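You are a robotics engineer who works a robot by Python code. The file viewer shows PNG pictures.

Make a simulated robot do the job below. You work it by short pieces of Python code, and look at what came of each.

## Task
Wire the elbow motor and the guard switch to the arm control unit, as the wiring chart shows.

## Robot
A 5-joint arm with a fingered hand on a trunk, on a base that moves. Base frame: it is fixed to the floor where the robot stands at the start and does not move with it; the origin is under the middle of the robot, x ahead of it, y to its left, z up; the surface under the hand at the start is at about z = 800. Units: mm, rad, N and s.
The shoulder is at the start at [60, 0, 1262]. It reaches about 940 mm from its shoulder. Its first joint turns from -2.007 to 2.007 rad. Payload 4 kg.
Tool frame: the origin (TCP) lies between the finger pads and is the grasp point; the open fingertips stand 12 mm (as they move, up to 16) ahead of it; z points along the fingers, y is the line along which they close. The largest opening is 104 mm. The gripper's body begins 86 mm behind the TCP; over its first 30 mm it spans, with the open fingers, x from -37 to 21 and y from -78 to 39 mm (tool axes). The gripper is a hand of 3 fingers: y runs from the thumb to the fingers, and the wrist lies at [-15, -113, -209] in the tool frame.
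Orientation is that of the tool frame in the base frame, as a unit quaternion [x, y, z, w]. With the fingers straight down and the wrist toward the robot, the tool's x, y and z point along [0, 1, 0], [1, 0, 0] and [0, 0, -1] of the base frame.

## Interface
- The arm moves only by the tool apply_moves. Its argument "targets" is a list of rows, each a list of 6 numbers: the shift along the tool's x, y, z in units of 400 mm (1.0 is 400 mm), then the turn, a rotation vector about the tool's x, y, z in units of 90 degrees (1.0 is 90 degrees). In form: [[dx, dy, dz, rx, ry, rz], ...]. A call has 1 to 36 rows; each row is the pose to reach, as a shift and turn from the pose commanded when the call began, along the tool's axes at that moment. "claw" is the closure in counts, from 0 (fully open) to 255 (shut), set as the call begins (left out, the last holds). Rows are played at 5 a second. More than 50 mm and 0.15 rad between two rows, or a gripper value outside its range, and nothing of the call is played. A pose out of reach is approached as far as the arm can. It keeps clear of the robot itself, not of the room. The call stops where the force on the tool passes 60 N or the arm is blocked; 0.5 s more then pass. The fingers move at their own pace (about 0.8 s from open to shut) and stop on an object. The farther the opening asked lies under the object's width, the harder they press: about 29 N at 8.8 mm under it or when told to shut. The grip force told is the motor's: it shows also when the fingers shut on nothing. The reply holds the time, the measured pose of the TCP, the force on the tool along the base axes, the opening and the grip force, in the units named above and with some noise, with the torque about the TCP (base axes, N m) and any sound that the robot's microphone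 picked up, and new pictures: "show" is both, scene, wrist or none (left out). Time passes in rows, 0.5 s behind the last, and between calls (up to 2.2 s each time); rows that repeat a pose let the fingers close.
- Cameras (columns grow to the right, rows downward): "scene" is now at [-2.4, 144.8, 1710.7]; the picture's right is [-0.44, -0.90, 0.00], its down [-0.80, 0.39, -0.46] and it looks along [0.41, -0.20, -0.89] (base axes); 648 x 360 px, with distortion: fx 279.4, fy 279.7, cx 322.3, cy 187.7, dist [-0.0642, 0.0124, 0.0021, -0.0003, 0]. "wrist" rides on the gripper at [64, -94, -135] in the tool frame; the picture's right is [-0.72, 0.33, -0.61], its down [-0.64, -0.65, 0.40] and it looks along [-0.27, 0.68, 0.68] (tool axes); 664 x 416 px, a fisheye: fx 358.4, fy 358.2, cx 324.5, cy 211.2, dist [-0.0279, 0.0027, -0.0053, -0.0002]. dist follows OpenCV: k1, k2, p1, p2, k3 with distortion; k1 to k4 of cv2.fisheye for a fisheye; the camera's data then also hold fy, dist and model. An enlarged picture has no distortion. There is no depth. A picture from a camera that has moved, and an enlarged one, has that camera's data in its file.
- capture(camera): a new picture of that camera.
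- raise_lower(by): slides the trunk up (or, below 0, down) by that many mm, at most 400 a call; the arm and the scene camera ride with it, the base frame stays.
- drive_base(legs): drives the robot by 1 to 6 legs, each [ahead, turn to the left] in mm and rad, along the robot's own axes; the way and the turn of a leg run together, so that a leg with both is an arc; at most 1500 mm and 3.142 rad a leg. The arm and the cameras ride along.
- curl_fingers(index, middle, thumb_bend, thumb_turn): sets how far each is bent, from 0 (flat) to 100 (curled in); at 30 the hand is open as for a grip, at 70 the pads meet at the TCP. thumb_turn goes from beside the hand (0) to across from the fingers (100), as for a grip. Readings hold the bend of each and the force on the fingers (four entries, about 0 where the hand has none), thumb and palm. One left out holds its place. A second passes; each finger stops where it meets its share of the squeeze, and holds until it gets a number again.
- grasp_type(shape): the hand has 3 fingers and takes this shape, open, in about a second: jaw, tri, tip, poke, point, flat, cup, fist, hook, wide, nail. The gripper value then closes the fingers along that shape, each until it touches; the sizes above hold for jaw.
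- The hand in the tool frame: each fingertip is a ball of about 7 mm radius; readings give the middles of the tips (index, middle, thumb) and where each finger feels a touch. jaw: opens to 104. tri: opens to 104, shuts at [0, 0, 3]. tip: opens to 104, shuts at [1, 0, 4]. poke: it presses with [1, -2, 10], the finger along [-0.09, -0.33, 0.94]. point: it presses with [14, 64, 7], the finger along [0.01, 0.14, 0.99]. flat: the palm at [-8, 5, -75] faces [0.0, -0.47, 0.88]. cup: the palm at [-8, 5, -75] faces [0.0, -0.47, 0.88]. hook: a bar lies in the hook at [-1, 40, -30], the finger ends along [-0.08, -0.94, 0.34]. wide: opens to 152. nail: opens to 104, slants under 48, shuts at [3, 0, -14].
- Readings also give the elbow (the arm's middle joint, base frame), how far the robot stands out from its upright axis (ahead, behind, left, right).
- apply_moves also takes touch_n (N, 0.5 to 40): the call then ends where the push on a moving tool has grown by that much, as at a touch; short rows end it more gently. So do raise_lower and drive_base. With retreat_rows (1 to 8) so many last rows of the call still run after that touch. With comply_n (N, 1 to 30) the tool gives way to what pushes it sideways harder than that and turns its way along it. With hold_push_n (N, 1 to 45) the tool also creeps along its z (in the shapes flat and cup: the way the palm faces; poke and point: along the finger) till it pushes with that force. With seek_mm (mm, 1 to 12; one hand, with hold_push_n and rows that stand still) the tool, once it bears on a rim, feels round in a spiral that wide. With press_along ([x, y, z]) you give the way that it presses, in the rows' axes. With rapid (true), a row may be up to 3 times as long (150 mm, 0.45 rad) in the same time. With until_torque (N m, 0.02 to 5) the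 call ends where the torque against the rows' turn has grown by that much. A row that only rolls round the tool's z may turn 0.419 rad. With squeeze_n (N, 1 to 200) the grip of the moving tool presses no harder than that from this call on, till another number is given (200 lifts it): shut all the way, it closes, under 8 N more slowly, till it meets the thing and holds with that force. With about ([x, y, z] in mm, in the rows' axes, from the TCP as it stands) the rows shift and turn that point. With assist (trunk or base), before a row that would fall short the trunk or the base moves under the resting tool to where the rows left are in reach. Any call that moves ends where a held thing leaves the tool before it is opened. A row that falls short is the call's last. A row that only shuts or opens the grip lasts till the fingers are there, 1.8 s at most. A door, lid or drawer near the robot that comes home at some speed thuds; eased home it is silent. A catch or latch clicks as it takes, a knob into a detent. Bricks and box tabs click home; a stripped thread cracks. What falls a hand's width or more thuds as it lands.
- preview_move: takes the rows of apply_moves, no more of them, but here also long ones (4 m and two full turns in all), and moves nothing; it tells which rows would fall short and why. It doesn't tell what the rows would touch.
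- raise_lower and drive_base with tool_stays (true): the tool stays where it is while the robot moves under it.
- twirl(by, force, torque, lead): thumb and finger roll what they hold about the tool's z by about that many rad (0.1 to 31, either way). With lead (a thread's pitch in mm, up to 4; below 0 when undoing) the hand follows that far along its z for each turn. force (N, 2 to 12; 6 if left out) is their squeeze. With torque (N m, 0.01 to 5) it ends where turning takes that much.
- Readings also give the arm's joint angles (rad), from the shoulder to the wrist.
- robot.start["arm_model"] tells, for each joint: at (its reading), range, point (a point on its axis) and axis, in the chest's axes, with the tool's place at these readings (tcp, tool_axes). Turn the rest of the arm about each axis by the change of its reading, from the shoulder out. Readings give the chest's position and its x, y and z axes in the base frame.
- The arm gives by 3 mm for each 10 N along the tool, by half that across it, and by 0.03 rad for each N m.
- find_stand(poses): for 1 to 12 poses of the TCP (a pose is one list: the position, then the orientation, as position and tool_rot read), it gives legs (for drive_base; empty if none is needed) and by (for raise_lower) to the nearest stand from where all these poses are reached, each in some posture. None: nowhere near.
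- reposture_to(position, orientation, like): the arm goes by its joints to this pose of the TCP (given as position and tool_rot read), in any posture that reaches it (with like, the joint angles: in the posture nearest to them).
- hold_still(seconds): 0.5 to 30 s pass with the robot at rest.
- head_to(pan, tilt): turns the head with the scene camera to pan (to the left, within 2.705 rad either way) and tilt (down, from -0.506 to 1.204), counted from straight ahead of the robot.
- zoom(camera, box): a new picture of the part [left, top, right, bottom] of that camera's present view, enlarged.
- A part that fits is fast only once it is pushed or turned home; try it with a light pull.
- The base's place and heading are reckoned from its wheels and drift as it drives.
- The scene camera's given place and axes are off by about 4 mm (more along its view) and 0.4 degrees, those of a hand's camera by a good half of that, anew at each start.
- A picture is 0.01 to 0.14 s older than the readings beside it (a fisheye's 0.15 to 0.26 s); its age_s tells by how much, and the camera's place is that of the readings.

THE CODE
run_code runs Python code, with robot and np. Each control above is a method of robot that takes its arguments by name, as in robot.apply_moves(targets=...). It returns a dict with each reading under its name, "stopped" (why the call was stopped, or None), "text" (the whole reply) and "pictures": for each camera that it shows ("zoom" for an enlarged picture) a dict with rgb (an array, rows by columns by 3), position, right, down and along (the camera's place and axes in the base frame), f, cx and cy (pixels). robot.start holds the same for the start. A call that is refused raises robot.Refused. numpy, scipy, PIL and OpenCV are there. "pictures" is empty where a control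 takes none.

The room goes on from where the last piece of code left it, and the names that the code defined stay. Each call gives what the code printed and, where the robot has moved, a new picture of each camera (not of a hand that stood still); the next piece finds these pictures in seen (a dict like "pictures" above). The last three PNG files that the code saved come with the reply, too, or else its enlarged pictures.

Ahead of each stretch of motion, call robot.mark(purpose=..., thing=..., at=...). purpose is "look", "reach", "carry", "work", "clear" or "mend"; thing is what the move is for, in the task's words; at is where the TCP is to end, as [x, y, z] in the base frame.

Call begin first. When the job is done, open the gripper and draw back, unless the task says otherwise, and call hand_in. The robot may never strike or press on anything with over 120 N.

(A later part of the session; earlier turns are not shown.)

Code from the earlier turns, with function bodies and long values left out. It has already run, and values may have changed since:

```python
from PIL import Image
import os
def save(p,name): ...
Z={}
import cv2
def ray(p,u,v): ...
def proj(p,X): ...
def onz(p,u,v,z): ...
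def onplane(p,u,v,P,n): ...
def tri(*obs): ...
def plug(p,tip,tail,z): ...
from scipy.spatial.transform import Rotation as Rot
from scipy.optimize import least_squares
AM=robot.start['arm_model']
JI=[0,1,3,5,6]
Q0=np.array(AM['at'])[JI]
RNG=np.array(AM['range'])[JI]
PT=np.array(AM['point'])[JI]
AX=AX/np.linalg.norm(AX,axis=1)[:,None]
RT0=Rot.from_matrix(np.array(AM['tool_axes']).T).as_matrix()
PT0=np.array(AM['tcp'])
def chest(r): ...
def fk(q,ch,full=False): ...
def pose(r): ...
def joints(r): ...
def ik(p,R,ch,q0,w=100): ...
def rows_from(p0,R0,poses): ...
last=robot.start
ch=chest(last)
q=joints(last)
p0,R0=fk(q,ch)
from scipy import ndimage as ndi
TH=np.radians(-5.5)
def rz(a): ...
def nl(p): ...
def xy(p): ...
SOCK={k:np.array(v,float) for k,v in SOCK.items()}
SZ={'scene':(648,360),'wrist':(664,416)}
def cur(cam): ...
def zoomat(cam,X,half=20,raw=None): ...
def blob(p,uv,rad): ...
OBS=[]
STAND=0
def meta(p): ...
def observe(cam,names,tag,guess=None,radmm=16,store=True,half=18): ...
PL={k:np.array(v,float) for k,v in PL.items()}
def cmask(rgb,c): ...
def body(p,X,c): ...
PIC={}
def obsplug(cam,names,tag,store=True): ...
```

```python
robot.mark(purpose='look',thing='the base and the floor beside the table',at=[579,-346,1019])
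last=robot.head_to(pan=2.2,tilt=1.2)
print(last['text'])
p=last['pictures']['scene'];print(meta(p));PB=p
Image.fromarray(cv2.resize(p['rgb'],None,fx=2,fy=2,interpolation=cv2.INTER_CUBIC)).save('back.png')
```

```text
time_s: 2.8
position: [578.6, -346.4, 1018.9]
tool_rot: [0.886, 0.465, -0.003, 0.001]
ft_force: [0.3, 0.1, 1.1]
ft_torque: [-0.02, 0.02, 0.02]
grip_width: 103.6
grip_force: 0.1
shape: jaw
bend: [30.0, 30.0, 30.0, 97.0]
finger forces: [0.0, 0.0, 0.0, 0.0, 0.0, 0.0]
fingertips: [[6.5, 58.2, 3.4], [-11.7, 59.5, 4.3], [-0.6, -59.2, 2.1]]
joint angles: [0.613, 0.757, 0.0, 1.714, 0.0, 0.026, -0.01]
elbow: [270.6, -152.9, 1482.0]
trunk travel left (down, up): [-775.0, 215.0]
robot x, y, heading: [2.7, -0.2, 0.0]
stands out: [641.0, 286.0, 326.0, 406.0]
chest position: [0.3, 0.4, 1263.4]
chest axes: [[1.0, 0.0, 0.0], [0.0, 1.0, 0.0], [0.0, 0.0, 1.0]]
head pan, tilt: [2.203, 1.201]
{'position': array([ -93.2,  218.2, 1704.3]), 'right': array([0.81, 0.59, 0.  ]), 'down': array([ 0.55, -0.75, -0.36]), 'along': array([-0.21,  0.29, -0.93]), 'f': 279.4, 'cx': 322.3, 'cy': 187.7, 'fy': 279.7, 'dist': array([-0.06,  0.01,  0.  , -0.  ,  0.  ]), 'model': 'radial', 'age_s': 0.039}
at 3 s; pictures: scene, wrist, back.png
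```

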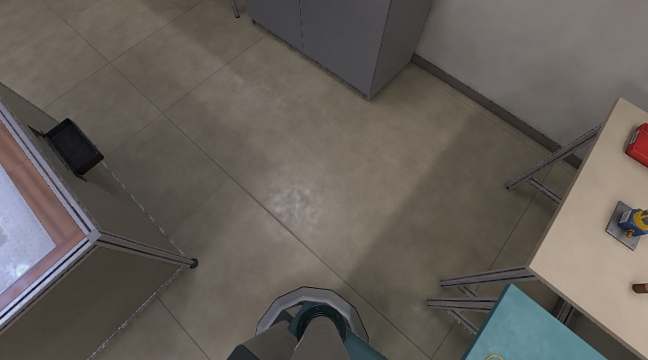

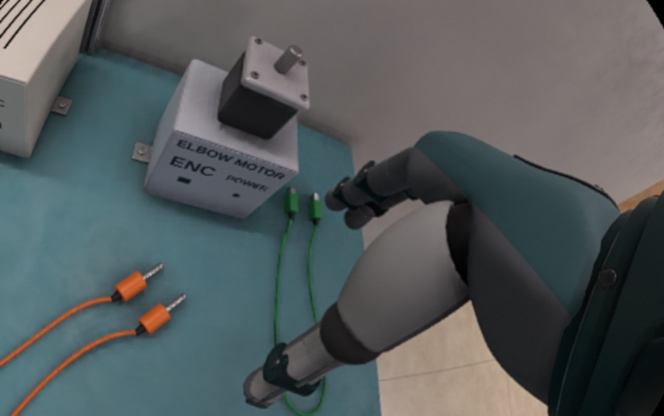

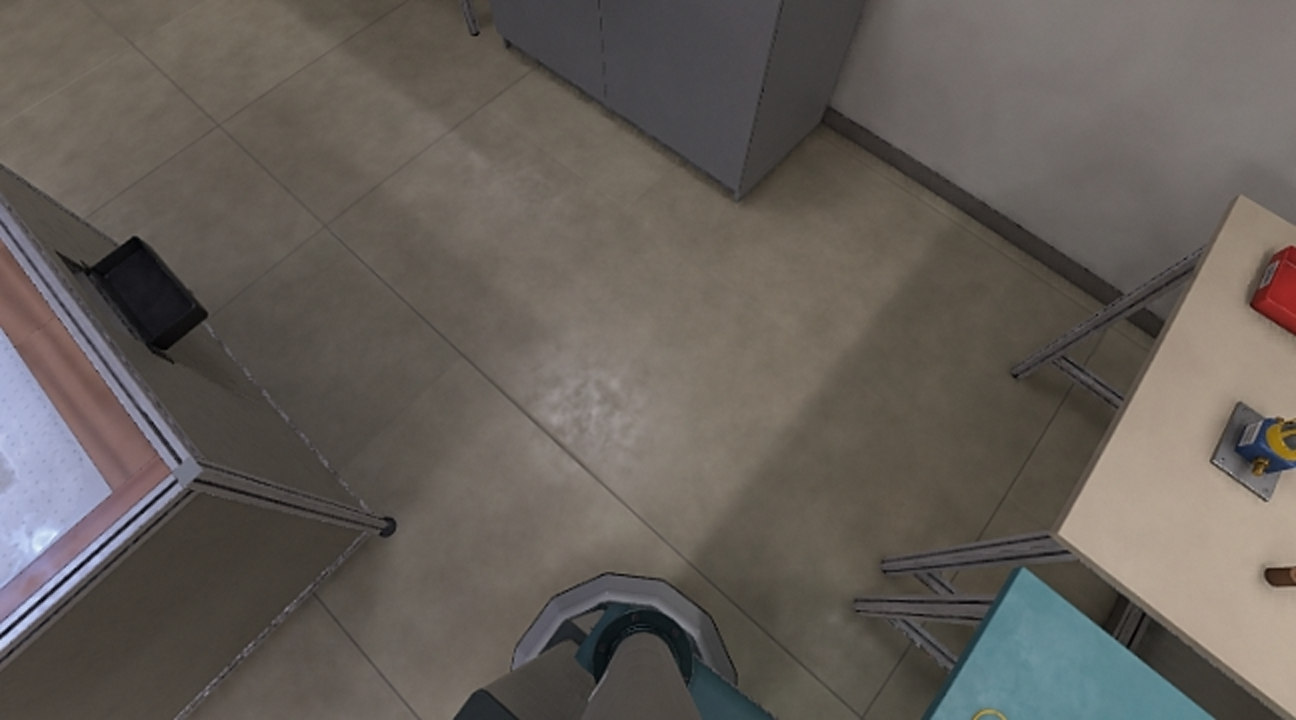

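```python
for z in (200,300,360):
    P=[onz(PB,u/2,v/2,z) for u,v in [(511,668),(515,645),(550,595),(610,573),(665,580),(715,620),(737,675)]]
    print(z,[(int(p[0]),int(p[1]),int(np.hypot(p[0],p[1]))) for p in P])
for n,uv,z in [('leg',(856,606),0),('leg2',(884,566),0),('cart foot',(388,527),0),('tablecorner',(1022,568),800),('beige',(1058,532),800),('cab',(738,198),0)]:
    p=onz(PB,uv[0]/2,uv[1]/2,z);print(n,p,nl(p))
r=robot.zoom(camera='scene',box=[240,270,470,360]);save(r['pictures']['zoom'],'b2.png');Z['b2']=r['pictures']['zoom']
```

```text
200 [(-249, -119, 276), (-275, -73, 284), (-279, 68, 287), (-189, 200, 276), (-66, 269, 277), (89, 265, 280), (202, 193, 280)]
300 [(-239, -96, 258), (-263, -54, 268), (-267, 78, 278), (-183, 201, 272), (-68, 266, 274), (77, 262, 273), (183, 195, 267)]
360 [(-232, -83, 247), (-255, -42, 259), (-259, 84, 273), (-179, 202, 270), (-69, 264, 273), (70, 260, 269), (171, 196, 260)]
leg [423.05 538.79   0.  ] [369.46 576.86   0.  ]
leg2 [437.28 683.61   0.  ] [369.75 722.38   0.  ]
cart foot [-817.88  -96.9     0.  ] [-804.83 -174.84    0.  ]
tablecorner [372.51 591.13 800.  ] [314.14 624.11 800.  ]
beige [400.31 678.49 800.  ] [333.44 713.73 800.  ]
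cab [-622.57 1538.44    0.  ] [-767.15 1471.68    0.  ]
at 3 s; pictures: b2.png
```

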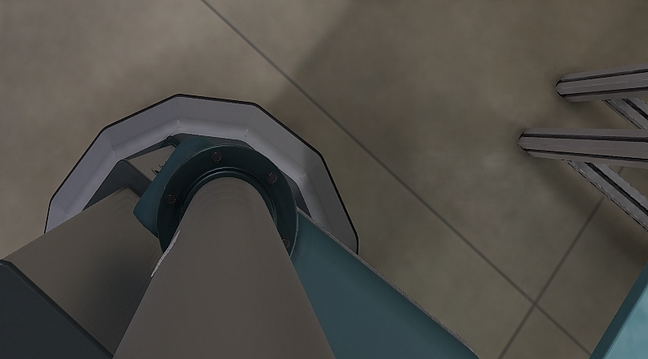

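```python
robot.mark(purpose='reach',thing='orange lead, first plug',at=[580,-310,810])
last=robot.grasp_type(shape='tip');print(last['text'])
last=robot.head_to(pan=1.45,tilt=1.1)
print(meta(last['pictures']['scene']))
```

```text
time_s: 3.7
position: [578.6, -346.4, 1018.9]
tool_rot: [0.886, 0.465, -0.003, 0.001]
ft_force: [-0.5, 0.3, -0.6]
ft_torque: [-0.01, 0.01, 0.03]
grip_width: 97.6
grip_force: 0.1
shape: tip
bend: [31.0, 92.0, 30.0, 97.0]
finger forces: [0.0, 0.0, 0.0, 0.0, 0.0, 0.0]
fingertips: [[0.5, 57.8, 2.2], [-8.9, -3.3, -44.9], [-0.6, -59.2, 2.1]]
joint angles: [0.613, 0.757, 0.0, 1.714, 0.0, 0.026, -0.01]
elbow: [270.6, -152.9, 1482.0]
trunk travel left (down, up): [-775.0, 215.0]
robot x, y, heading: [2.7, -0.2, 0.0]
stands out: [637.0, 286.0, 326.0, 391.0]
chest position: [0.3, 0.4, 1263.4]
chest axes: [[1.0, 0.0, 0.0], [0.0, 1.0, 0.0], [0.0, 0.0, 1.0]]
head pan, tilt: [2.203, 1.201]
{'position': array([ -52.2,  236. , 1710.4]), 'right': array([ 0.99, -0.12, -0.  ]), 'down': array([-0.11, -0.88, -0.45]), 'along': array([ 0.06,  0.45, -0.89]), 'f': 279.4, 'cx': 322.3, 'cy': 187.7, 'fy': 279.7, 'dist': array([-0.06,  0.01,  0.  , -0.  ,  0.  ]), 'model': 'radial', 'age_s': 0.025}
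at 5 s; pictures: scene, wrist
```

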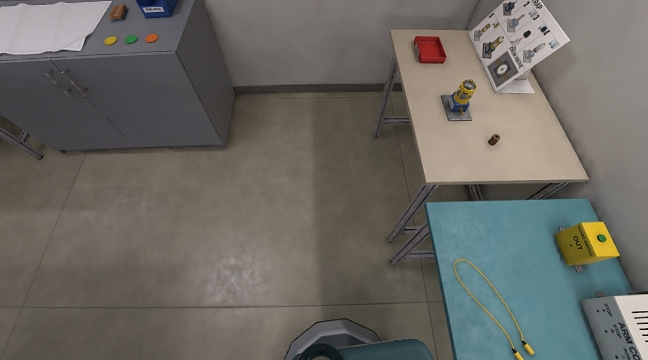

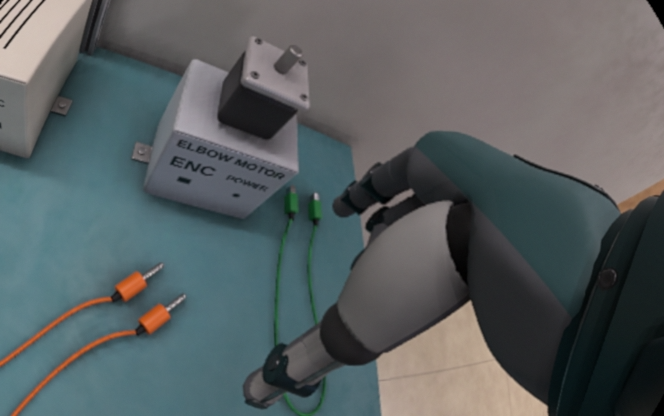

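```python
obsplug('scene',['y1','y2'],'h2') if False else None
K=np.array([0,0,1.])
def graspR(e,t,side,roll=0):
    # e: pin direction; t: tilt of fingers toward the pin; side 'R': pin toward -x, 'L': pin toward +x; roll about the pin axis
    e=np.array(e,float);e/=np.linalg.norm(e);l=np.cross(K,e);l/=np.linalg.norm(l);u=np.cross(e,l)
    y=l if side=='R' else -l; z=np.sin(t)*e-np.cos(t)*u
    return Rot.from_rotvec(e*roll).as_matrix()@np.c_[np.cross(y,z),y,z]
def edir(deg): a=np.radians(deg);return np.array([np.cos(a),np.sin(a),0])
AT=RT0.T@AX[4]; WT=RT0.T@(PT[3]-PT0); print(AT,WT)
def planeerr(p,R,ch):
    sh=ch[0]+ch[1]@PT[0]; w=p+R@WT; a=R@AT; d=(w-sh)[:2];d/=np.linalg.norm(d)
    return d[0]*a[1]-d[1]*a[0]
from scipy.optimize import brentq
def mkchest(n,l,hd,z=1263.4): return (np.r_[xy([n,l,0])[:2],z],rz(np.radians(hd)+TH))
E0=xy([1,0,0])
def qguess(p,ch):
    d=ch[1].T@(p-ch[0])-PT[0]; return np.array([-np.arctan2(d[1],d[0]),1.0,1.5,0,0])
for lc in (-150,-165,-180):
  c=mkchest(120,lc,-90);print('centre l',lc)
  for n,s in [('o2','mPOW'),('o1','uP2')]:
    p=(PL[n]+[3,-3,0]);e=edir(-52)
    t=brentq(lambda t:planeerr(p,graspR(e,t,'R'),c),0.1,1.4)
    qq,er,ea=ik(p,graspR(e,t,'R'),c,qguess(p,c));print(n,'t',np.degrees(t).round(1),np.degrees(qq).round(),er,ea)
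    ps=SOCK[s]+[5,-3,0]-14*E0
    ro=brentq(lambda r:planeerr(ps,graspR(E0,t,'R',r),c),-1.4,0.3)
    qq,er,ea=ik(ps,graspR(E0,t,'R',ro),c,qguess(ps,c));print('  ',s,'roll',np.degrees(ro).round(1),np.degrees(qq).round(),er,ea)
```

```text
[-0.   0.6  0.8] [ -15.06 -113.42 -209.21]
centre l -150
o2 t 50.5 [-88.  76. 115. -71. -64.] 1.5809279356425187e-06 [ 0. -0.  0.]
   mPOW roll -55.5 [ -83.   69.   94.  -22. -135.] 8.464060868818069e-06 [ 0. -0.  0.]
o1 t 44.4 [-91.  73. 112. -60. -58.] 3.087994792712469e-07 [-0.  0. -0.]
   uP2 roll -30.2 [-112.   70.   83.  -10.  -73.] 1.4211854881940567 [ 11.36   3.37 -16.22]
centre l -165
o2 t 46.9 [-89.  74. 116. -67. -61.] 5.414005298195352e-07 [ 0. -0.  0.]
   mPOW roll -52.0 [ -84.   68.   94.  -18. -130.] 6.8846882657862825e-06 [ 0. -0.  0.]
o1 t 41.6 [-92.  72. 112. -57. -56.] 9.40454128828707e-07 [-0.  0. -0.]
   uP2 roll -29.2 [-112.   70.   79.   -5.  -48.] 2.1496767853884062 [ 23.16   6.86 -35.43]
centre l -180
o2 t 43.7 [-91.  73. 116. -64. -58.] 3.140650120998047e-07 [-0.  0. -0.]
   mPOW roll -49.1 [ -86.   67.   93.  -14. -125.] 5.577359925119529e-06 [ 0. -0.  0.]
o1 t 39.1 [-94.  71. 111. -54. -53.] 1.4682602776926766e-06 [-0.  0. -0.]
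   uP2 roll -28.4 [-112.   71.   75.   -1.  -28.] 2.802059931271362 [ 31.95   9.47 -51.73]
at 5 s; pictures: none, as the robot has not moved
```

```python
robot.mark(purpose='reach',thing='orange lead, first plug',at=[579,-346,1019])
last=robot.drive_base(legs=[[0,-0.393],[220,-1.274]],tool_stays=True)
print(last['text'])
```

```text
time_s: 8.4
position: [573.9, -352.3, 1019.9]
tool_rot: [0.885, 0.465, 0.0, -0.001]
ft_force: [-0.5, 0.7, 0.6]
ft_torque: [-0.01, 0.0, 0.03]
grip_width: 97.6
grip_force: 0.1
shape: tip
bend: [31.0, 93.0, 30.0, 97.0]
finger forces: [0.0, 0.1, 0.1, 0.0, 0.0, 0.0]
fingertips: [[0.5, 57.8, 2.2], [-9.3, -3.5, -46.1], [0.2, -59.9, 2.6]]
joint angles: [0.363, 0.744, 0.0, 1.74, 0.0, 0.014, 0.002]
elbow: [268.5, -160.2, 1484.2]
trunk travel left (down, up): [-775.0, 215.0]
robot x, y, heading: [1.1, -0.7, -0.235]
stands out: [707.0, 286.0, 326.0, 326.0]
chest position: [0.3, 0.4, 1263.4]
chest axes: [[0.9716, -0.2366, 0.0], [0.2366, 0.9716, 0.0], [0.0, 0.0, 1.0]]
head pan, tilt: [1.449, 1.1]
cut short: leg 1
at 9 s; pictures: scene, wrist
```

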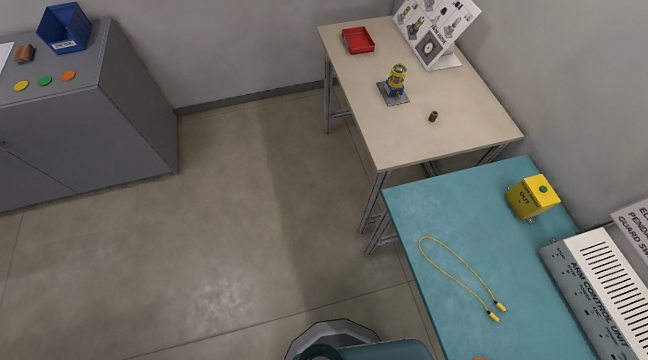

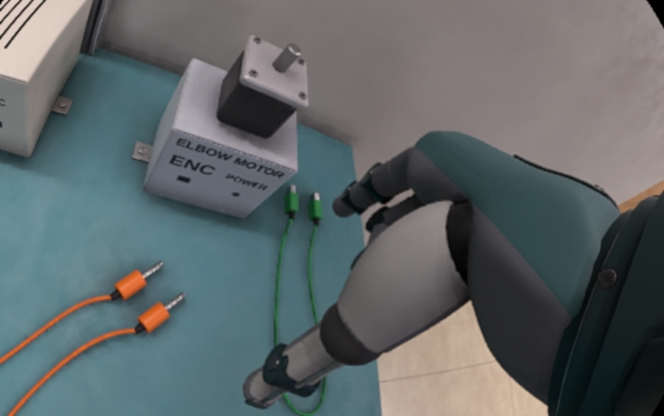

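```python
def ease(n):
    # trapezoid-like progress over n rows
    v=np.minimum(np.minimum(np.arange(1,n+1),np.arange(n,0,-1)),2.0); return np.cumsum(v)/v.sum()
def sample(path,mm=40,rad=0.13,nmin=1):
    # path(s)->(p,R), s in 0..1 ; rows spaced by arc measure
    ss=np.linspace(0,1,61);P=[path(s) for s in ss]
    d=[max(np.linalg.norm(b[0]-a[0])/mm,Rot.from_matrix(b[1]@a[1].T).magnitude()/rad) for a,b in zip(P,P[1:])]
    c=np.r_[0,np.cumsum(d)]+ss*1e-9; n=max(nmin,int(np.ceil(c[-1]+(1 if c[-1]>1.5 else 0))))
    return [path(np.interp(f*c[-1],c,ss)) for f in ease(n)]
def state():
    ch=chest(last);q=joints(last);p,R=pose(last);return ch,q,p,R
def brief(r):
    print('pos',np.array(r['position']),'F',r['ft_force'],'T',r['ft_torque'],'w',r['grip_width'],'gf',r['grip_force'],'stopped',r['stopped'])
    print('  tips',r['fingertips'],'ff',r['finger forces'],'q',np.degrees(joints(r)).round(1))
    known=('time_s','position','tool_rot','ft_force','ft_torque','grip_width','grip_force','shape','bend','finger forces','fingertips','joint angles','elbow','trunk travel','robot x','stands out','chest','head pan')
    for ln in r['text'].split('\n'):
        if not ln.startswith(known): print('  >',ln)
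CMD=None
def play(poses,start=None,dry=False,**kw):
    global last,CMD
    p0,R0=start or CMD or pose(last)
    rows=rows_from(p0,R0,poses)
    pv=robot.preview_move(targets=rows)['text']
    if dry or not pv.startswith('every row'): print(len(rows),'rows;',pv);return None
    last=robot.apply_moves(targets=rows,**kw);brief(last)
    p,R=pose(last);print('  err',p-poses[-1][0],np.degrees(Rot.from_matrix(R@poses[-1][1].T).as_rotvec()),len(rows),'rows')
    CMD=poses[-1] if (last['stopped'] is None and not any(k in kw for k in('touch_n','hold_push_n','comply_n'))) else None
    return last
ch,q,p,R=state()
print(fk(q,ch)[0]-p)
cO=mkchest(125,-165,-90)
pf=PL['o2']+[3,-3,0];Rf=graspR(edir(-52),np.radians(47),'R')
a=Rf@AT;ax=np.cross(a,-K);Rv=Rot.from_rotvec(ax/np.linalg.norm(ax)*np.arccos(-a[2])).as_matrix()@Rf
pv=np.array([570,-300,960.])
q1,er,ea=ik(pv,Rv,ch,q);print(np.degrees(q1),er,ea)
q2,er,ea=ik(pv,Rv,cO,qguess(pv,cO));print(np.degrees(q2),er,ea)
poses=sample(lambda s:fk(q+(q1-q)*s,ch));print([x[0].round() for x in poses])
robot.mark(purpose='reach',thing='orange lead, first plug',at=list(pv))
play(poses,claw=165)
```

```text
[1.57 1.92 0.65]
[ 12.38  60.29  70.58  49.13 -80.62] 2.9836676840192064e-11 [-0.  0. -0.]
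[-90.47  46.78  99.27  33.96 -59.59] 3.717055443365056e-12 [-0.  0. -0.]
[array([ 575., -348., 1016.]), array([ 575., -344., 1008.]), array([ 574., -340., 1001.]), array([ 573., -337.,  994.]), array([ 572., -333.,  988.]), array([ 571., -329.,  983.]), array([ 570., -325.,  979.]), array([ 570., -322.,  975.]), array([ 569., -318.,  971.]), array([ 569., -314.,  968.]), array([ 569., -311.,  965.]), array([ 569., -306.,  963.]), array([ 570., -302.,  961.]), array([ 570., -300.,  960.])]
pos [ 571.9 -298.4  961. ] F [0.6, -0.1, 0.4] T [-0.03, -0.02, 0.01] w 36.1 gf 0.0 stopped None
  tips [[-0.2, 24.5, 4.2], [-9.1, -3.3, -47.3], [-0.4, -25.4, 3.3]] ff [0.0, 0.1, 0.0, 0.0, 0.0, 0.1] q [ 12.2  60.2  70.4  49.3 -80.4]
  > joints allow a turn about the tool's z of: [0.0, -0.524]
  err [1.9 1.6 1. ] [-0.11 -0.05 -0.02] 14 rows
at 12 s; pictures: scene, wrist
```

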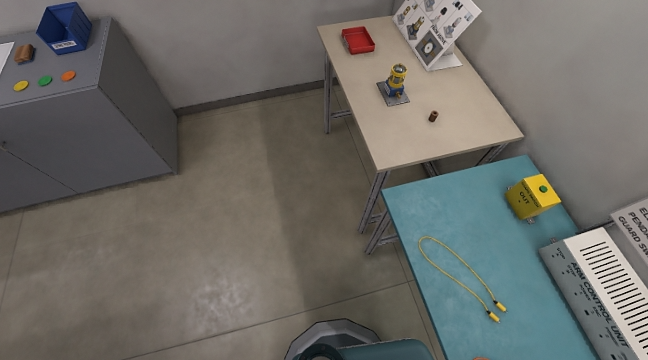

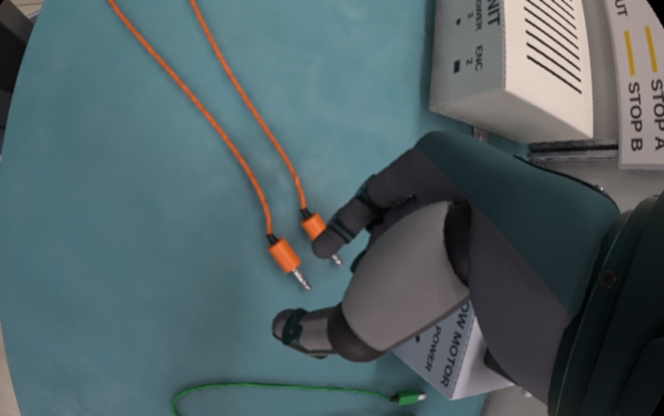

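```python
STAND=1
G={k:v+[8,-4,0] for k,v in SOCK.items()}
observe('wrist',['uP2','uE2','mPOW'],'s1',guess=G)
observe('scene',['gOUT','uA','uB','uP1'],'s1')
PL['o2']=np.array([587,-313,809.]);PL['o1']=np.array([617,-289,809.])
obsplug('wrist',['o2'],'s1');obsplug('scene',['y1','y2'],'s1')
robot.mark(purpose='reach',thing='orange lead, first plug',at=list(pv))
last=robot.drive_base(legs=[[0,-0.155],[220,-1.274]],tool_stays=True);CMD=None
print(last['text'])
```

```text
uP2 [264.7 281.4] off mm [ -7.5 -12.4] area mm2 48.8 1.0
uE2 [274.7 297.8] off mm [-5.5 -8.7] area mm2 111.2 0.96
mPOW [340.4 261.9] off mm [ 3.1 -7.8] area mm2 34.2 1.0
gOUT [357.5 211.5] off mm [13.  12.9] area mm2 53.5 1.0
uA [353.3 209.9] off mm [15.6 15. ] area mm2 91.7 1.0
uB [365.5 208.3] off mm [17.1 15.2] area mm2 98.4 1.0
uP1 [221.2 178.7] off mm [-44.7   0.1] area mm2 10622.7 0.96
o2 [354.3 334. ] [ 588.77 -315.01  809.  ] rect mm [31.63 18.68]
y1 [337.1 201.6] [535.51  97.96 808.  ] rect mm [48.9  18.35]
y2 [337.3 202.8] [497.9   82.08 808.  ] rect mm [48.77 18.25]
time_s: 24.6
position: [563.6, -330.3, 958.3]
tool_rot: [0.318, 0.893, -0.3, -0.108]
ft_force: [-0.4, 0.1, 0.0]
ft_torque: [0.06, 0.02, -0.01]
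grip_width: 36.1
grip_force: 0.0
shape: tip
bend: [56.0, 93.0, 57.0, 100.0]
finger forces: [0.0, 0.0, 0.0, 0.0, 0.0, 0.0]
fingertips: [[-0.2, 24.5, 4.2], [-9.1, -3.3, -47.3], [-0.4, -25.4, 3.3]]
joint angles: [-1.585, 0.826, 0.0, 1.709, 0.0, 0.609, -1.031]
elbow: [369.1, -276.1, 1465.6]
trunk travel left (down, up): [-775.0, 215.0]
robot x, y, heading: [104.9, -179.5, -1.73]
stands out: [286.0, 286.0, 555.0, 326.0]
chest position: [105.0, -181.0, 1262.8]
chest axes: [[-0.1588, -0.9873, 0.0], [0.9873, -0.1588, -0.0003], [0.0003, 0.0, 1.0]]
head pan, tilt: [1.449, 1.1]
at 25 s; pictures: scene, wrist, obs_scene.png, plug_wrist.png, plug_scene.png
```

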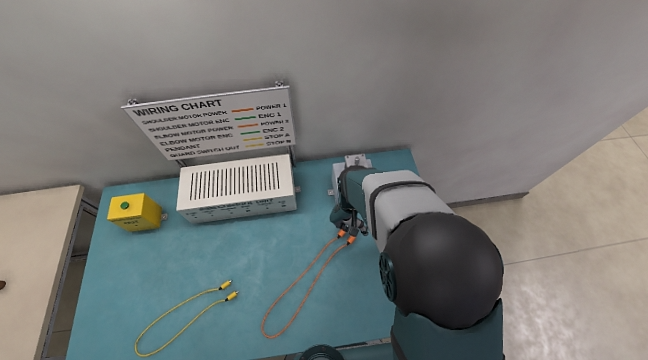

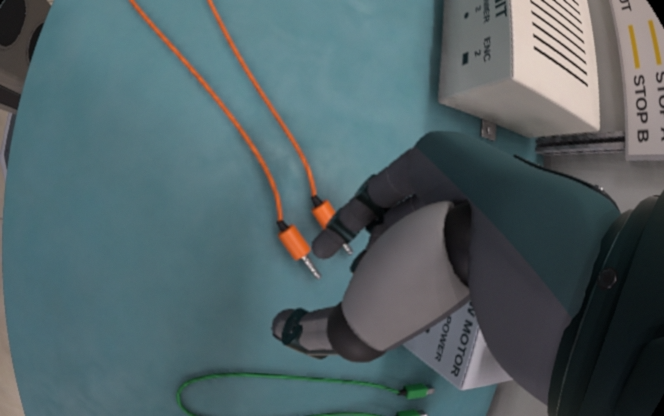

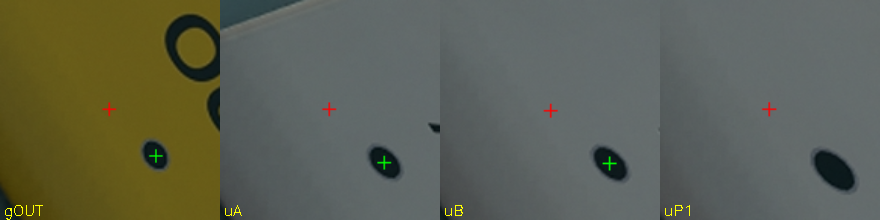

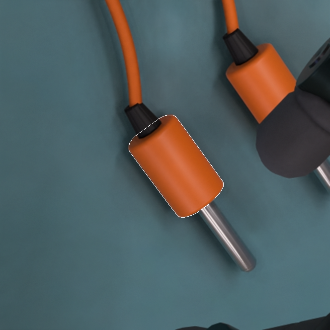

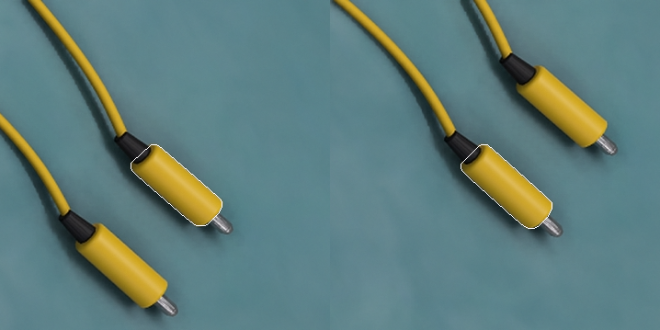

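```python
OBS=[o for o in OBS if not(o['tag']=='s1' and o['name']=='uP1')]
STAND=2
def blob(p,uv,rad):
    g=p['rgb'].astype(float).mean(2); g=ndi.gaussian_filter(g,0.8)
    u,v=uv; H,W=g.shape
    yy,xx=np.mgrid[:H,:W]; m=(xx-u)**2+(yy-v)**2<rad**2
    if m.sum()<10: return None
    bg=np.median(g[m]); lo=np.percentile(g[m],0.7); th=(bg+lo)/2
    if lo>0.7*bg: return None
    lab,n=ndi.label(g<th); best=None
    for i in np.unique(lab[m]):
        if i==0: continue
        mm=lab==i; a=mm.sum()
        if a<25 or a>2.5*rad*rad or mm[0].any() or mm[-1].any() or mm[:,0].any() or mm[:,-1].any(): continue
        c=np.array([xx[mm].mean(),yy[mm].mean()])
        cov=np.cov(np.c_[xx[mm],yy[mm]].T); fill=a/(4*np.pi*np.sqrt(max(np.linalg.det(cov),1e-6)))
        if fill<0.92: continue
        d=np.hypot(*(c-uv))
        if best is None or d<best[0]: best=(d,c,a,fill,mm)
    return best
G={k:v+[3,-14,-5] for k,v in SOCK.items()}
observe('wrist',['uP2','uE2','mPOW'],'s2',guess=G,radmm=20)
observe('scene',['gOUT','uA','uB','uP1','uE1','uP2','uE2'],'s2',guess=G,radmm=20)
PL['o2']=np.array([585,-325,809.])
obsplug('wrist',['o2','g1'],'s2');obsplug('scene',['y1','y2','o1','o2'],'s2');
```

```text
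uP2 out of view
uE2 [398.8 483.6] off mm [13.6 19.7] area mm2 116.9 0.96
mPOW no blob
gOUT no blob
uA no blob
uB [356.7 132.6] off mm [ 12.7 -16.5] area mm2 14.6 0.99
uP1 [361.9 137.7] off mm [ 13.3 -13.4] area mm2 19.8 0.99
uE1 [365.6 145.6] off mm [ 12.7 -11.6] area mm2 52.8 0.96
uP2 [359.1 150. ] off mm [13.5 -9. ] area mm2 19.7 1.0
uE2 [362.  158.4] off mm [14.4 -6.8] area mm2 53.1 0.96
o2 [340.7 394.4] [ 585.56 -335.82  809.  ] rect mm [31.01 18.41]
g1 [245.2 437.8] [ 734.84 -522.98  808.  ] rect mm [24.39 36.58]
y1 [376.3 130.9] [546.19  89.92 808.  ] rect mm [16.   37.39]
y2 [370.7 132.3] [508.14  75.44 808.  ] rect mm [16.2  37.62]
o1 [381.  190.8] [ 605.35 -307.02  809.  ] rect mm [18.82 24.75]
o2 [351.6 193.7] [ 575.58 -331.39  809.  ] rect mm [19.02 31.04]
at 25 s; pictures: obs_scene.png, plug_wrist.png, plug_scene.png
```

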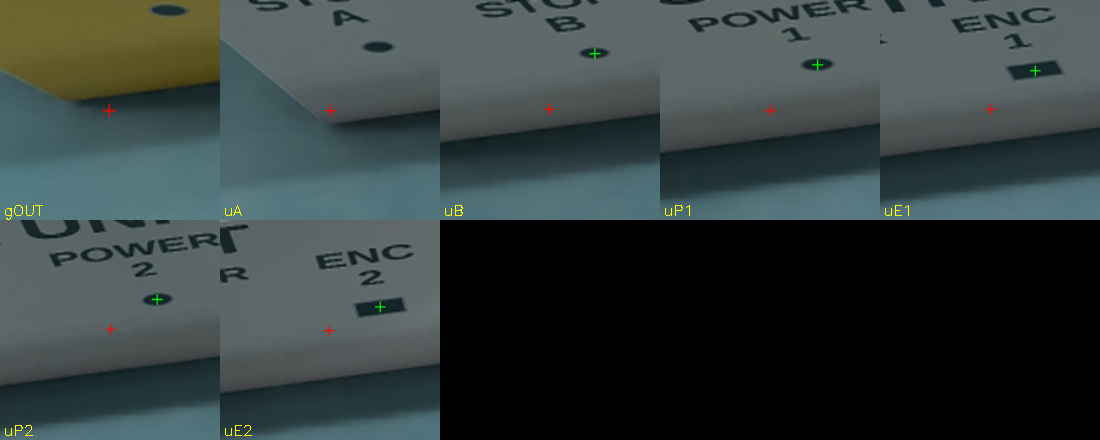

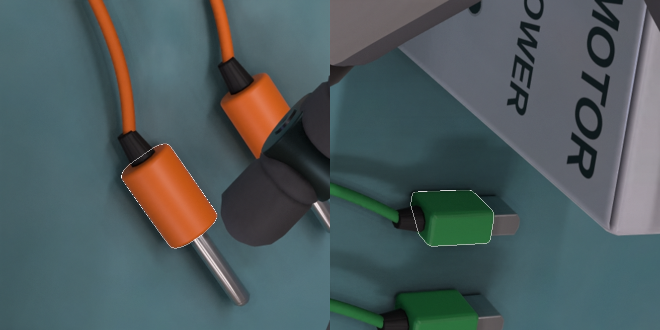

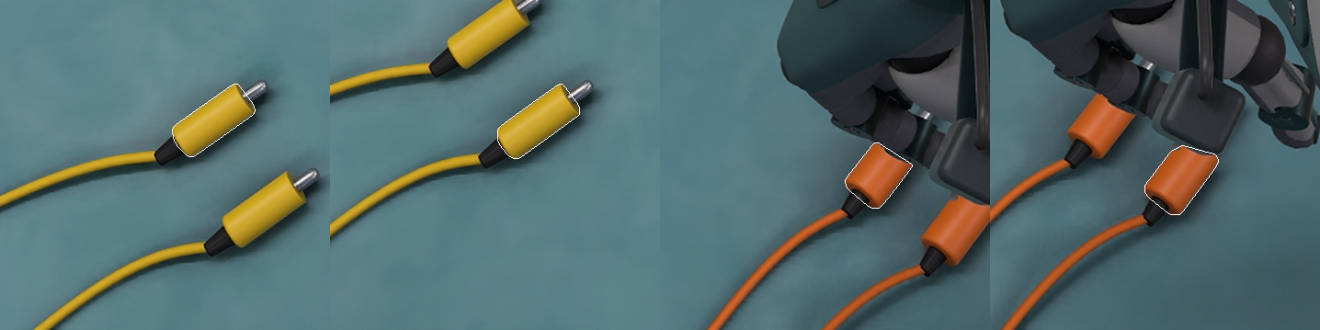

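```python
OBS=[o for o in OBS if not(o['tag']=='s2' and o['cam']=='scene' and o['name'] in('o1','o2'))]
RAD={'o':9.0,'y':7.1,'g':8.25}
def corr(p,ce,st):
    # picture data -> world, with mount error ce (6) and stand drift st (3)
    C=np.c_[p['right'],p['down'],p['along']];C=Rot.from_matrix(C).as_matrix()
    pos=np.array(p['position'])+C@ce[:3];C=C@Rot.from_rotvec(np.radians(ce[3:])).as_matrix()
    Rz=rz(np.radians(st[2]));q=dict(p);q['position']=Rz@pos+[st[0],st[1],0];C=Rz@C
    q['right'],q['down'],q['along']=C.T;return q
CAL={'scene':np.zeros(6),'wrist':np.zeros(6)};DRIFT={0:np.zeros(3)};TZ=800.;HS=47.
W={**{k:v.copy() for k,v in SOCK.items()},**{k:v.copy() for k,v in PL.items()}}
EXTRA=[]
def bundle(show=True):
    global TZ,HS
    names=sorted({o['name'] for o in OBS});stands=sorted({o['stand'] for o in OBS}-{0})
    wt=sorted({o['tag'] for o in OBS if o['cam']=='wrist'})
    x0=np.r_[CAL['scene'],CAL['wrist'],TZ,HS,np.concatenate([DRIFT.get(s,DRIFT[max(DRIFT)]) for s in stands]),np.concatenate([W[n][:2] for n in names]),np.zeros(6*len(wt))]
    def unpack(x):
        cal={'scene':x[:6],'wrist':x[6:12]};i=14;dr={0:np.zeros(3)}
        for s in stands: dr[s]=x[i:i+3];i+=3
        P={}
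        for n in names: P[n]=np.r_[x[i:i+2],x[12]+(x[13] if n in SOCK else RAD.get(n,RAD[n[0]]))];i+=2
        return cal,dr,P,dict(zip(wt,x[i:].reshape(-1,6)))
    def res(x,detail=False):
        cal,dr,P,pn=unpack(x);r=[];D=[]
        for o in OBS:
            p=corr(o['p'],cal[o['cam']]+(pn[o['tag']] if o['cam']=='wrist' else 0),dr[o['stand']]);oo,d=ray(p,*o['uv']);v=P[o['name']]-oo
            e=np.cross(d,v);sg=(0.35 if o['cam']=='scene' else 0.15)*(1 if o['name'] in SOCK else 1.6)
            r.append(e/sg);D.append(np.linalg.norm(e))
        if detail:return D
        r.append(cal['scene']/[3,3,5,.35,.35,.35]);r.append(cal['wrist']/[1.8,1.8,3,.2,.2,.2]);r.append([(x[12]-800)/15,(x[13]-47)/1.5])
        for t in wt:r.append(pn[t]/[.3,.3,.3,.05,.05,.05])
        U=[P[n] for n in names if n[0]=='u']
        a=P['uA'];d=P['uE2']-a;d/=np.linalg.norm(d)
        r.append([np.cross(d,u-a)[2]/0.1 for u in U])
        for f in EXTRA:r.append(f(x[12],x[13],P,cal,dr))
        return np.concatenate(r)
    s=least_squares(res,x0,loss='soft_l1',f_scale=2);cal,dr,P,pn=unpack(s.x)
    CAL.update(cal);DRIFT.update(dr);W.update(P);TZ,HS=s.x[12:14]
    sd=np.sqrt(np.diag(np.linalg.pinv(s.jac.T@s.jac)))
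    if show:
        print('cal',CAL,'sd',sd[:12]);print('table',TZ.round(2),'hs',HS.round(2),sd[12:14],'drift',dr[STAND])
        D=res(s.x,True);print('rms',np.sqrt(np.mean(np.square(D))).round(2),[(o['tag'],o['cam'][0],o['name'],round(d,2)) for o,d in zip(OBS,D) if d>0.5])
        d=W['uA']-W['uE2'];print('unit normal',np.degrees(np.arctan2(d[1],d[0]))-90)
def toodo(X,st=None):
    s=DRIFT[STAND if st is None else st];return rz(np.radians(s[2])).T@(np.array(X,float)-[s[0],s[1],0])
def fix(p,cam): return corr(p,CAL[cam],np.zeros(3))
bundle()
for k,v in W.items():print(k,v,nl(v),toodo(v))
```

```text
cal {'scene': array([ 0.21, -5.85,  0.32,  0.29, -0.01, -0.05]), 'wrist': array([ 0.29, -0.02, -4.88, -0.02,  0.18,  0.35])} sd [1.32 2.56 2.18 0.1  0.07 0.08 1.05 1.01 3.01 0.12 0.15 0.14]
table 807.18 hs 49.88 [3.43 0.87] drift [-10.54  -1.98   2.36]
rms 0.43 [('start', 's', 'gOUT', np.float64(0.53)), ('start', 's', 'y1', np.float64(0.72)), ('start', 's', 'y2', np.float64(0.7)), ('start', 'w', 'o2', np.float64(0.53)), ('s1', 's', 'gOUT', np.float64(0.56)), ('s1', 'w', 'o2', np.float64(1.39)), ('s1', 's', 'y1', np.float64(0.88)), ('s1', 's', 'y2', np.float64(1.12))]
unit normal -5.443678455032185
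mENC [ 719.71 -331.08  857.06] [ 748.13 -260.58  857.06] [ 716.08 -358.9   857.06]
mPOW [ 713.95 -390.17  857.06] [ 748.06 -319.94  857.06] [ 707.89 -417.7   857.06]
uA [767.91 172.97 857.06] [747.8  245.78 857.06] [785.   142.75 857.06]
uB [762.73 118.74 857.06] [747.84 191.3  857.06] [777.59  88.77 857.06]
uP1 [756.63  54.53 857.06] [747.92 126.8  857.06] [768.84  24.87 857.06]
uE1 [751.45   0.2  857.06] [747.97  72.22 857.06] [761.43 -29.21 857.06]
uP2 [745.32 -63.77 857.06] [748.     7.96 857.06] [752.68 -92.87 857.06]
uE2 [ 740.12 -118.7   857.06] [748.09 -47.22 857.06] [ 745.21 -147.54  857.06]
gOUT [788.   370.54 857.06] [748.86 444.36 857.06] [813.2  339.31 857.06]
o1 [ 617.5  -288.57  816.18] [ 642.31 -228.05  816.18] [ 615.7  -312.21  816.18]
o2 [ 587.67 -312.55  816.18] [ 614.92 -254.78  816.18] [ 584.91 -334.94  816.18]
y1 [540.26 106.93 814.28] [527.53 158.22 814.28] [554.82  86.13 814.28]
y2 [502.85  91.01 814.28] [491.81 138.79 814.28] [516.78  71.77 814.28]
g1 [ 742.33 -492.71  815.43] [ 786.14 -419.29  815.43] [ 732.03 -521.32  815.43]
g2 [ 739.1  -532.15  815.43] [ 786.7  -458.86  815.43] [ 727.17 -560.59  815.43]
at 25 s; pictures: none, as the robot has not moved
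```

```python
p=fix(PIC[('s2','wrist','o2')],'wrist');save(p,'t.png')
def axis_from_mask(p,X,c):
    b=body(p,X,c);h=b[2].reshape(-1,2);m=np.zeros(p['rgb'].shape[:2],np.uint8);cv2.fillPoly(m,[h],1)
    pts=np.argwhere(m)[:,::-1].astype(float);c0=pts.mean(0);w,v=np.linalg.eigh(np.cov(pts.T));a=v[:,1]*20
    d=onz(p,*(c0+a),X[2])-onz(p,*(c0-a),X[2]);return (np.degrees(np.arctan2(d[1],d[0]))+90)%180-90
X=toodo(W['o2']);eo=axis_from_mask(p,X,'o');print(X,eo)
ch,q,pp,R=state()
PIN=np.array([0,0,3.7])  # pinch point in the tool frame
def tcpfor(X,R): return X-R@PIN
def solve_t(X,e,side,ch,roll=0): return brentq(lambda t:planeerr(tcpfor(X,graspR(e,t,side,roll)),graspR(e,t,side,roll),ch),0.1,1.45)
e=edir(eo);t=solve_t(X+e,e,'R',ch);Rg=graspR(e,t,'R');pg=tcpfor(X+e,Rg);print(np.degrees(t),pg)
q1,er,ea=ik(pg+[0,0,45],Rg,ch,q);print(np.degrees(q1),er,ea)
poses=sample(lambda s:fk(q+(q1-q)*s,ch));print([x[0].round() for x in poses])
robot.mark(purpose='reach',thing='orange lead, first plug',at=list(pg))
play(poses,claw=188)
```

```text
[ 584.91 -334.94  816.18] -54.3831469440196
46.222501863831006 [ 583.94 -333.58  818.74]
[-90.98  64.35 122.36 -63.18 -60.03] 1.7728081063419932e-08 [-0.  0. -0.]
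[array([ 569., -332.,  943.]), array([ 579., -334.,  913.]), array([ 587., -335.,  890.]), array([ 593., -335.,  872.]), array([ 596., -336.,  860.]), array([ 596., -336.,  854.]), array([ 593., -335.,  854.]), array([ 588., -334.,  859.]), array([ 584., -334.,  864.])]
pos [ 581.8 -333.1  864.9] F [0.0, -0.6, 0.7] T [0.02, 0.0, 0.02] w 28.1 gf 0.0 stopped None
  tips [[-0.2, 19.4, 3.7], [-9.1, -3.3, -47.3], [-0.1, -22.0, 3.4]] ff [0.1, 0.0, 0.0, 0.1, 0.0, 0.1] q [-90.7  64.1 122.7 -63.3 -59.9]
  > joints allow a turn about the tool's z of: [0.0, 0.0]
  err [-2.14  0.48  1.16] [ 0.21 -0.03 -0.41] 9 rows
at 27 s; pictures: scene, wrist, t.png
```

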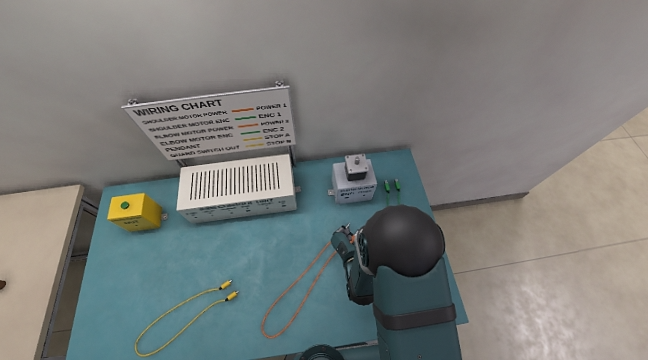

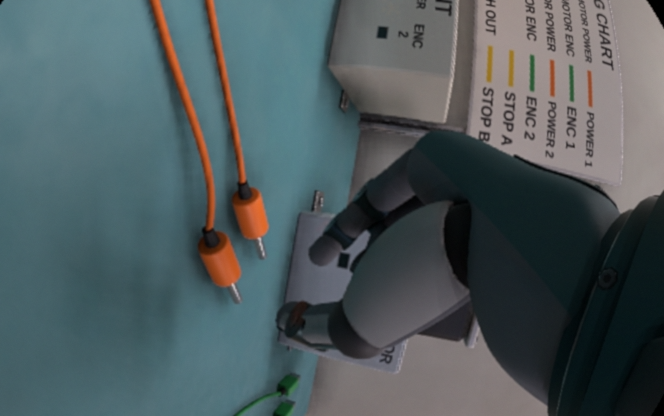

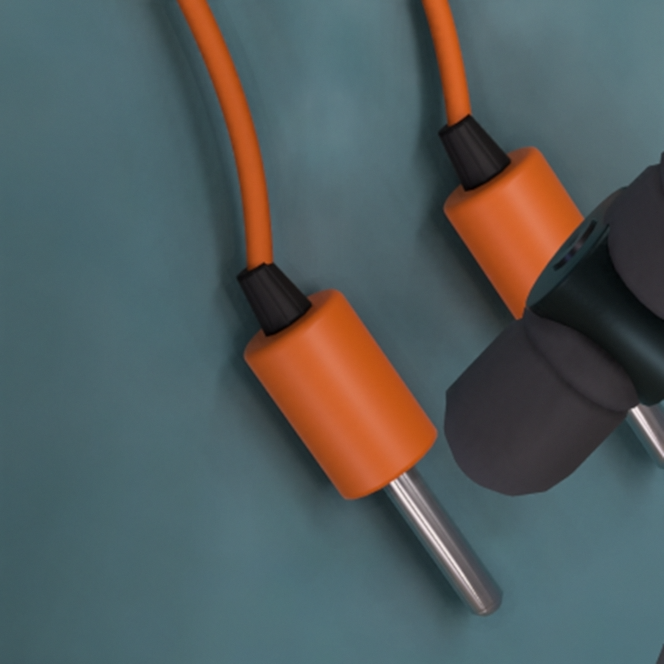

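```python
def gs(cam,names):
    # guess points, shifted so that the uncorrected camera projects them to the right pixel
    raw=cur(cam);f=fix(raw,cam);out={}
    C0=np.c_[raw['right'],raw['down'],raw['along']];C1=np.c_[f['right'],f['down'],f['along']]
    for n in names: out[n]=raw['position']+C0@C1.T@(toodo(W[n])-f['position'])
    return out
def look(cam,socks,plugs,tag,radmm=10):
    if socks: observe(cam,socks,tag,guess=gs(cam,socks),radmm=radmm)
    if plugs: PL.update(gs(cam,plugs));obsplug(cam,plugs,tag)
look('wrist',['uE2','mENC'],['o1','o2'],'s2b')
look('scene',['gOUT','uA','mENC','mPOW'],['g1','g2'],'s2b')
bundle()
os.remove('plug_scene.png') if False else None
for k in ('o1','o2','mPOW'):print(k,toodo(W[k]))
```

```text
uE2 [278.5 350.6] off mm [-5.4 -1.2] area mm2 160.6 0.96
mENC no blob
o1 [308.9 342.1] [ 606.12 -313.08  813.97] rect mm [32.48 19.55]
o2 [329.3 315. ] [ 576.03 -334.35  814.23] rect mm [32.54 20.95]
gOUT [319.6 181.6] off mm [-0.7  2. ] area mm2 20.1 0.99
uA [323.3 183.6] off mm [-0.5  0.3] area mm2 19.1 1.0
mENC [321.8 174.6] off mm [-0.3 -0.4] area mm2 49.8 0.96
mPOW [323.3 182.3] off mm [-0.2 -0.5] area mm2 18.9 1.0
g1 [321.9 174.3] [ 723.19 -518.2   810.7 ] rect mm [29.95 16.62]
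g2 [317.4 179.2] [ 718.19 -557.52  810.66] rect mm [30.48 17.34]
cal {'scene': array([ 1.71, -3.69,  4.3 ,  0.34,  0.02, -0.02]), 'wrist': array([ 0.56,  0.41,  0.86, -0.14,  0.06,  0.31])} sd [1.08 1.25 0.78 0.06 0.06 0.04 0.81 0.72 0.72 0.09 0.12 0.08]
table 800.33 hs 50.51 [0.66 0.49] drift [-9.88 -1.95  2.27]
rms 0.36 [('start', 's', 'y1', np.float64(0.64)), ('start', 's', 'y2', np.float64(0.64)), ('s1', 's', 'gOUT', np.float64(0.79)), ('s1', 'w', 'o2', np.float64(1.5)), ('s1', 's', 'y1', np.float64(0.53)), ('s1', 's', 'y2', np.float64(0.68))]
unit normal -5.520264880409641
o1 [ 616.95 -314.93  809.33]
o2 [ 586.03 -337.52  809.33]
mPOW [ 709.52 -420.48  850.84]
at 27 s; pictures: plug_wrist.png, obs_scene.png, plug_scene.png
```

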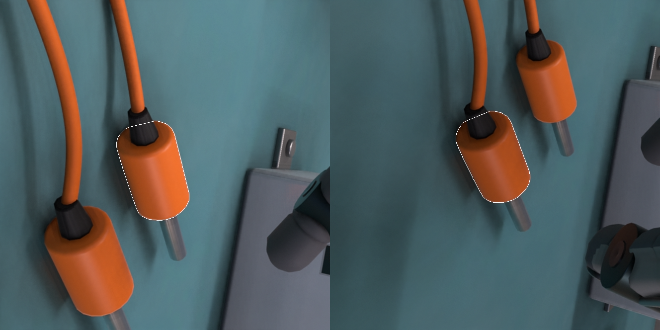

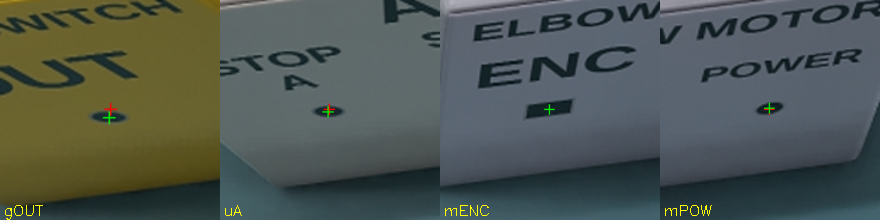

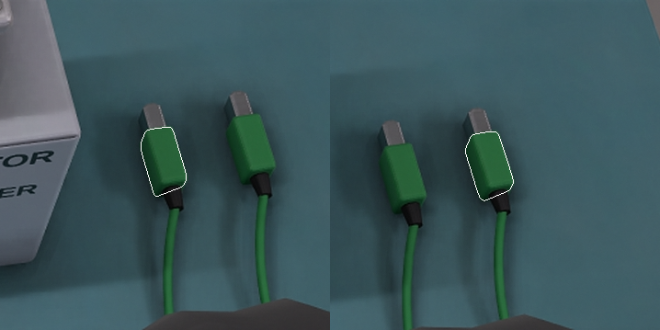

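```python
import inspect
def bundle(show=True):
    global TZ,HS
    names=sorted({o['name'] for o in OBS});stands=sorted({o['stand'] for o in OBS}-{0})
    wt=sorted({o['tag'] for o in OBS if o['cam']=='wrist'})
    x0=np.r_[CAL['scene'],CAL['wrist'],TZ,HS,np.concatenate([DRIFT.get(s,DRIFT[max(DRIFT)]) for s in stands]),np.concatenate([W[n][:2] for n in names]),np.zeros(6*len(wt))]
    def unpack(x):
        cal={'scene':x[:6],'wrist':x[6:12]};i=14;dr={0:np.zeros(3)}
        for s in stands: dr[s]=x[i:i+3];i+=3
        P={}
        for n in names: P[n]=np.r_[x[i:i+2],x[12]+(x[13] if n in SOCK else RAD.get(n,RAD[n[0]]))];i+=2
        return cal,dr,P,dict(zip(wt,x[i:].reshape(-1,6)))
    for o in OBS:
        if 'dc' not in o:
            C=Rot.from_matrix(np.c_[o['p']['right'],o['p']['down'],o['p']['along']]).as_matrix();o['C']=C
            d=np.array([(o['uv'][0]-o['p']['cx'])/o['p']['f'],(o['uv'][1]-o['p']['cy'])/o['p']['f'],1]);o['dc']=d/np.linalg.norm(d)
    Cs=np.array([o['C'] for o in OBS]);Ds=np.array([o['dc'] for o in OBS]);Os=np.array([o['p']['position'] for o in OBS])
    sg=np.array([(0.4 if o['cam']=='scene' else 0.15)*(1 if o['name'] in SOCK else 1.6) for o in OBS])
    def res(x,detail=False):
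        cal,dr,P,pn=unpack(x)
        ce=np.array([cal[o['cam']]+(pn[o['tag']] if o['cam']=='wrist' else 0) for o in OBS]);st=np.array([dr[o['stand']] for o in OBS])
        Rz=Rot.from_rotvec(np.radians(st[:,2:3])*K)
        oo=Rz.apply(Os+np.einsum('nij,nj->ni',Cs,ce[:,:3]))+st*[1,1,0]
        d=Rz.apply(np.einsum('nij,nj->ni',Cs,Rot.from_rotvec(np.radians(ce[:,3:])).apply(Ds)))
        e=np.cross(d,np.array([P[o['name']] for o in OBS])-oo)
        if detail:return np.linalg.norm(e,axis=1)
        r=[(e/sg[:,None]).ravel(),cal['scene']/[3,3,5,.35,.35,.35],cal['wrist']/[1.8,1.8,3,.2,.2,.2],[(x[12]-800)/15,(x[13]-50)/3]]
        for t in wt:r.append(pn[t]/[.5,.5,.5,.08,.08,.08])
        U=[P[n] for n in names if n[0]=='u']
        a=P['uA'];d=P['uE2']-a;d/=np.linalg.norm(d)
        r.append([np.cross(d,u-a)[2]/0.1 for u in U])
        for f in EXTRA:r.append(f(x[12],x[13],P,cal,dr))
        return np.concatenate(r)
    s=least_squares(res,x0,loss='soft_l1',f_scale=2);cal,dr,P,pn=unpack(s.x)
    CAL.update(cal);DRIFT.update(dr);W.update(P);TZ,HS=s.x[12:14];PN.update(pn)
    sd=np.sqrt(np.diag(np.linalg.pinv(s.jac.T@s.jac)))
    if show:
        print('cal',CAL);print('table',TZ.round(2),'hs',HS.round(2),sd[12:14],'drift',dr[STAND],'last pn',pn.get(OBS[-1]['tag']))
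        D=res(s.x,True);print('rms',np.sqrt(np.mean(np.square(D))).round(2),[(o['tag'],o['cam'][0],o['name'],float(round(d,2))) for o,d in zip(OBS,D) if d>0.6])
        d=W['uA']-W['uE2'];print('unit normal',np.degrees(np.arctan2(d[1],d[0]))-90)
PN={};bundle();print(PN)
def pj(p,X):
    d=np.atleast_2d(X)-p['position'];z=d@p['along'];return np.c_[p['f']*(d@p['right'])/z+p['cx'],p['f']*(d@p['down'])/z+p['cy']]
ANG=np.linspace(0,2*np.pi,48,endpoint=False)
def revolve(prof): return np.array([[s,r*np.cos(a),r*np.sin(a)] for s,r in prof for a in ANG])
def bodypts(L,R,f=1.2): return revolve([(sg*(L/2-f+f*np.sin(b)),R-f+f*np.cos(b)) for sg in(-1,1) for b in np.linspace(0,np.pi/2,4)])
def pinpts(L,Lp,r,f=None):
    f=f or r*0.75
    return revolve([(L/2,r)]+[(L/2+Lp-f+f*np.sin(b),r-f+f*np.cos(b)) for b in np.linspace(0,np.pi/2,5)])
from scipy.spatial import ConvexHull
def sdist(uv,pts):
    h=ConvexHull(uv);return (pts@h.equations[:,:2].T+h.equations[:,2]).max(1)
def frame(e):
    e=e/np.linalg.norm(e);l=np.cross(K,e);l/=np.linalg.norm(l);return np.c_[e,l,np.cross(e,l)]
def draw(p,parts,name=None,im=None):
    im=p['rgb'].copy() if im is None else im
    for X in parts:
        uv=pj(p,X);h=uv[ConvexHull(uv).vertices];cv2.polylines(im,[np.round(h*16).astype(np.int32)],True,(255,255,255),1,cv2.LINE_AA,4)
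    if name:Image.fromarray(im).save(name)
    return im
def wpic(tag,n,stand,cam='wrist'): return corr(PIC[(tag,cam,n)],CAL[cam]+(PN[tag] if cam=='wrist' else 0),DRIFT[stand])
views=[('start',0),('s2',2),('s2b',2)]
HU={o['tag']:o['hull'].reshape(-1,2).astype(float) for o in OBS if o['name']=='o2' and o['cam']=='wrist'}
def f(x):
    F=frame(edir(x[3]));X=bodypts(x[4],x[5])@F.T+x[:3]
    return np.concatenate([sdist(pj(wpic(t,'o2',s),X),HU[t]) for t,s in views])
s=least_squares(f,np.r_[W['o2'],-52,28,9],loss='soft_l1');print(s.x,np.std(s.fun));x=s.x
F=frame(edir(x[3]))
ims=[draw(wpic(t,'o2',st),[bodypts(x[4],x[5])@F.T+x[:3],pinpts(x[4],30,3.17)@F.T+x[:3]]) for t,st in views]
for f_ in os.listdir('.'):
    if f_.endswith('.png'):os.remove(f_)
Image.fromarray(np.hstack(ims)).save('fit.png')
```

```text
cal {'scene': array([ 1.44, -3.46,  3.86,  0.34,  0.02, -0.03]), 'wrist': array([ 0.21,  0.54,  0.8 , -0.1 ,  0.08,  0.28])}
table 800.29 hs 50.54 [0.91 0.57] drift [-9.73 -1.88  2.27] last pn [ 0.25 -0.78  0.08  0.08  0.02 -0.01]
rms 0.32 [('start', 's', 'y1', 0.63), ('start', 's', 'y2', 0.62), ('s1', 's', 'gOUT', 0.7), ('s1', 'w', 'o2', 1.26)]
unit normal -5.495840791960816
{'s1': array([ 0.33,  0.04, -0.36, -0.08,  0.07,  1.54]), 's2': array([-0.21,  0.27, -0.21,  0.01, -0.03, -0.05]), 's2b': array([ 0.25, -0.78,  0.08,  0.08,  0.02, -0.01]), 'start': array([-0.35,  0.38,  0.55, -0.03, -0.04, -0.06])}
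[ 588.89 -315.68  809.48  -51.97   28.22    9.01] 1.5519170114784586
at 27 s; pictures: fit.png
```

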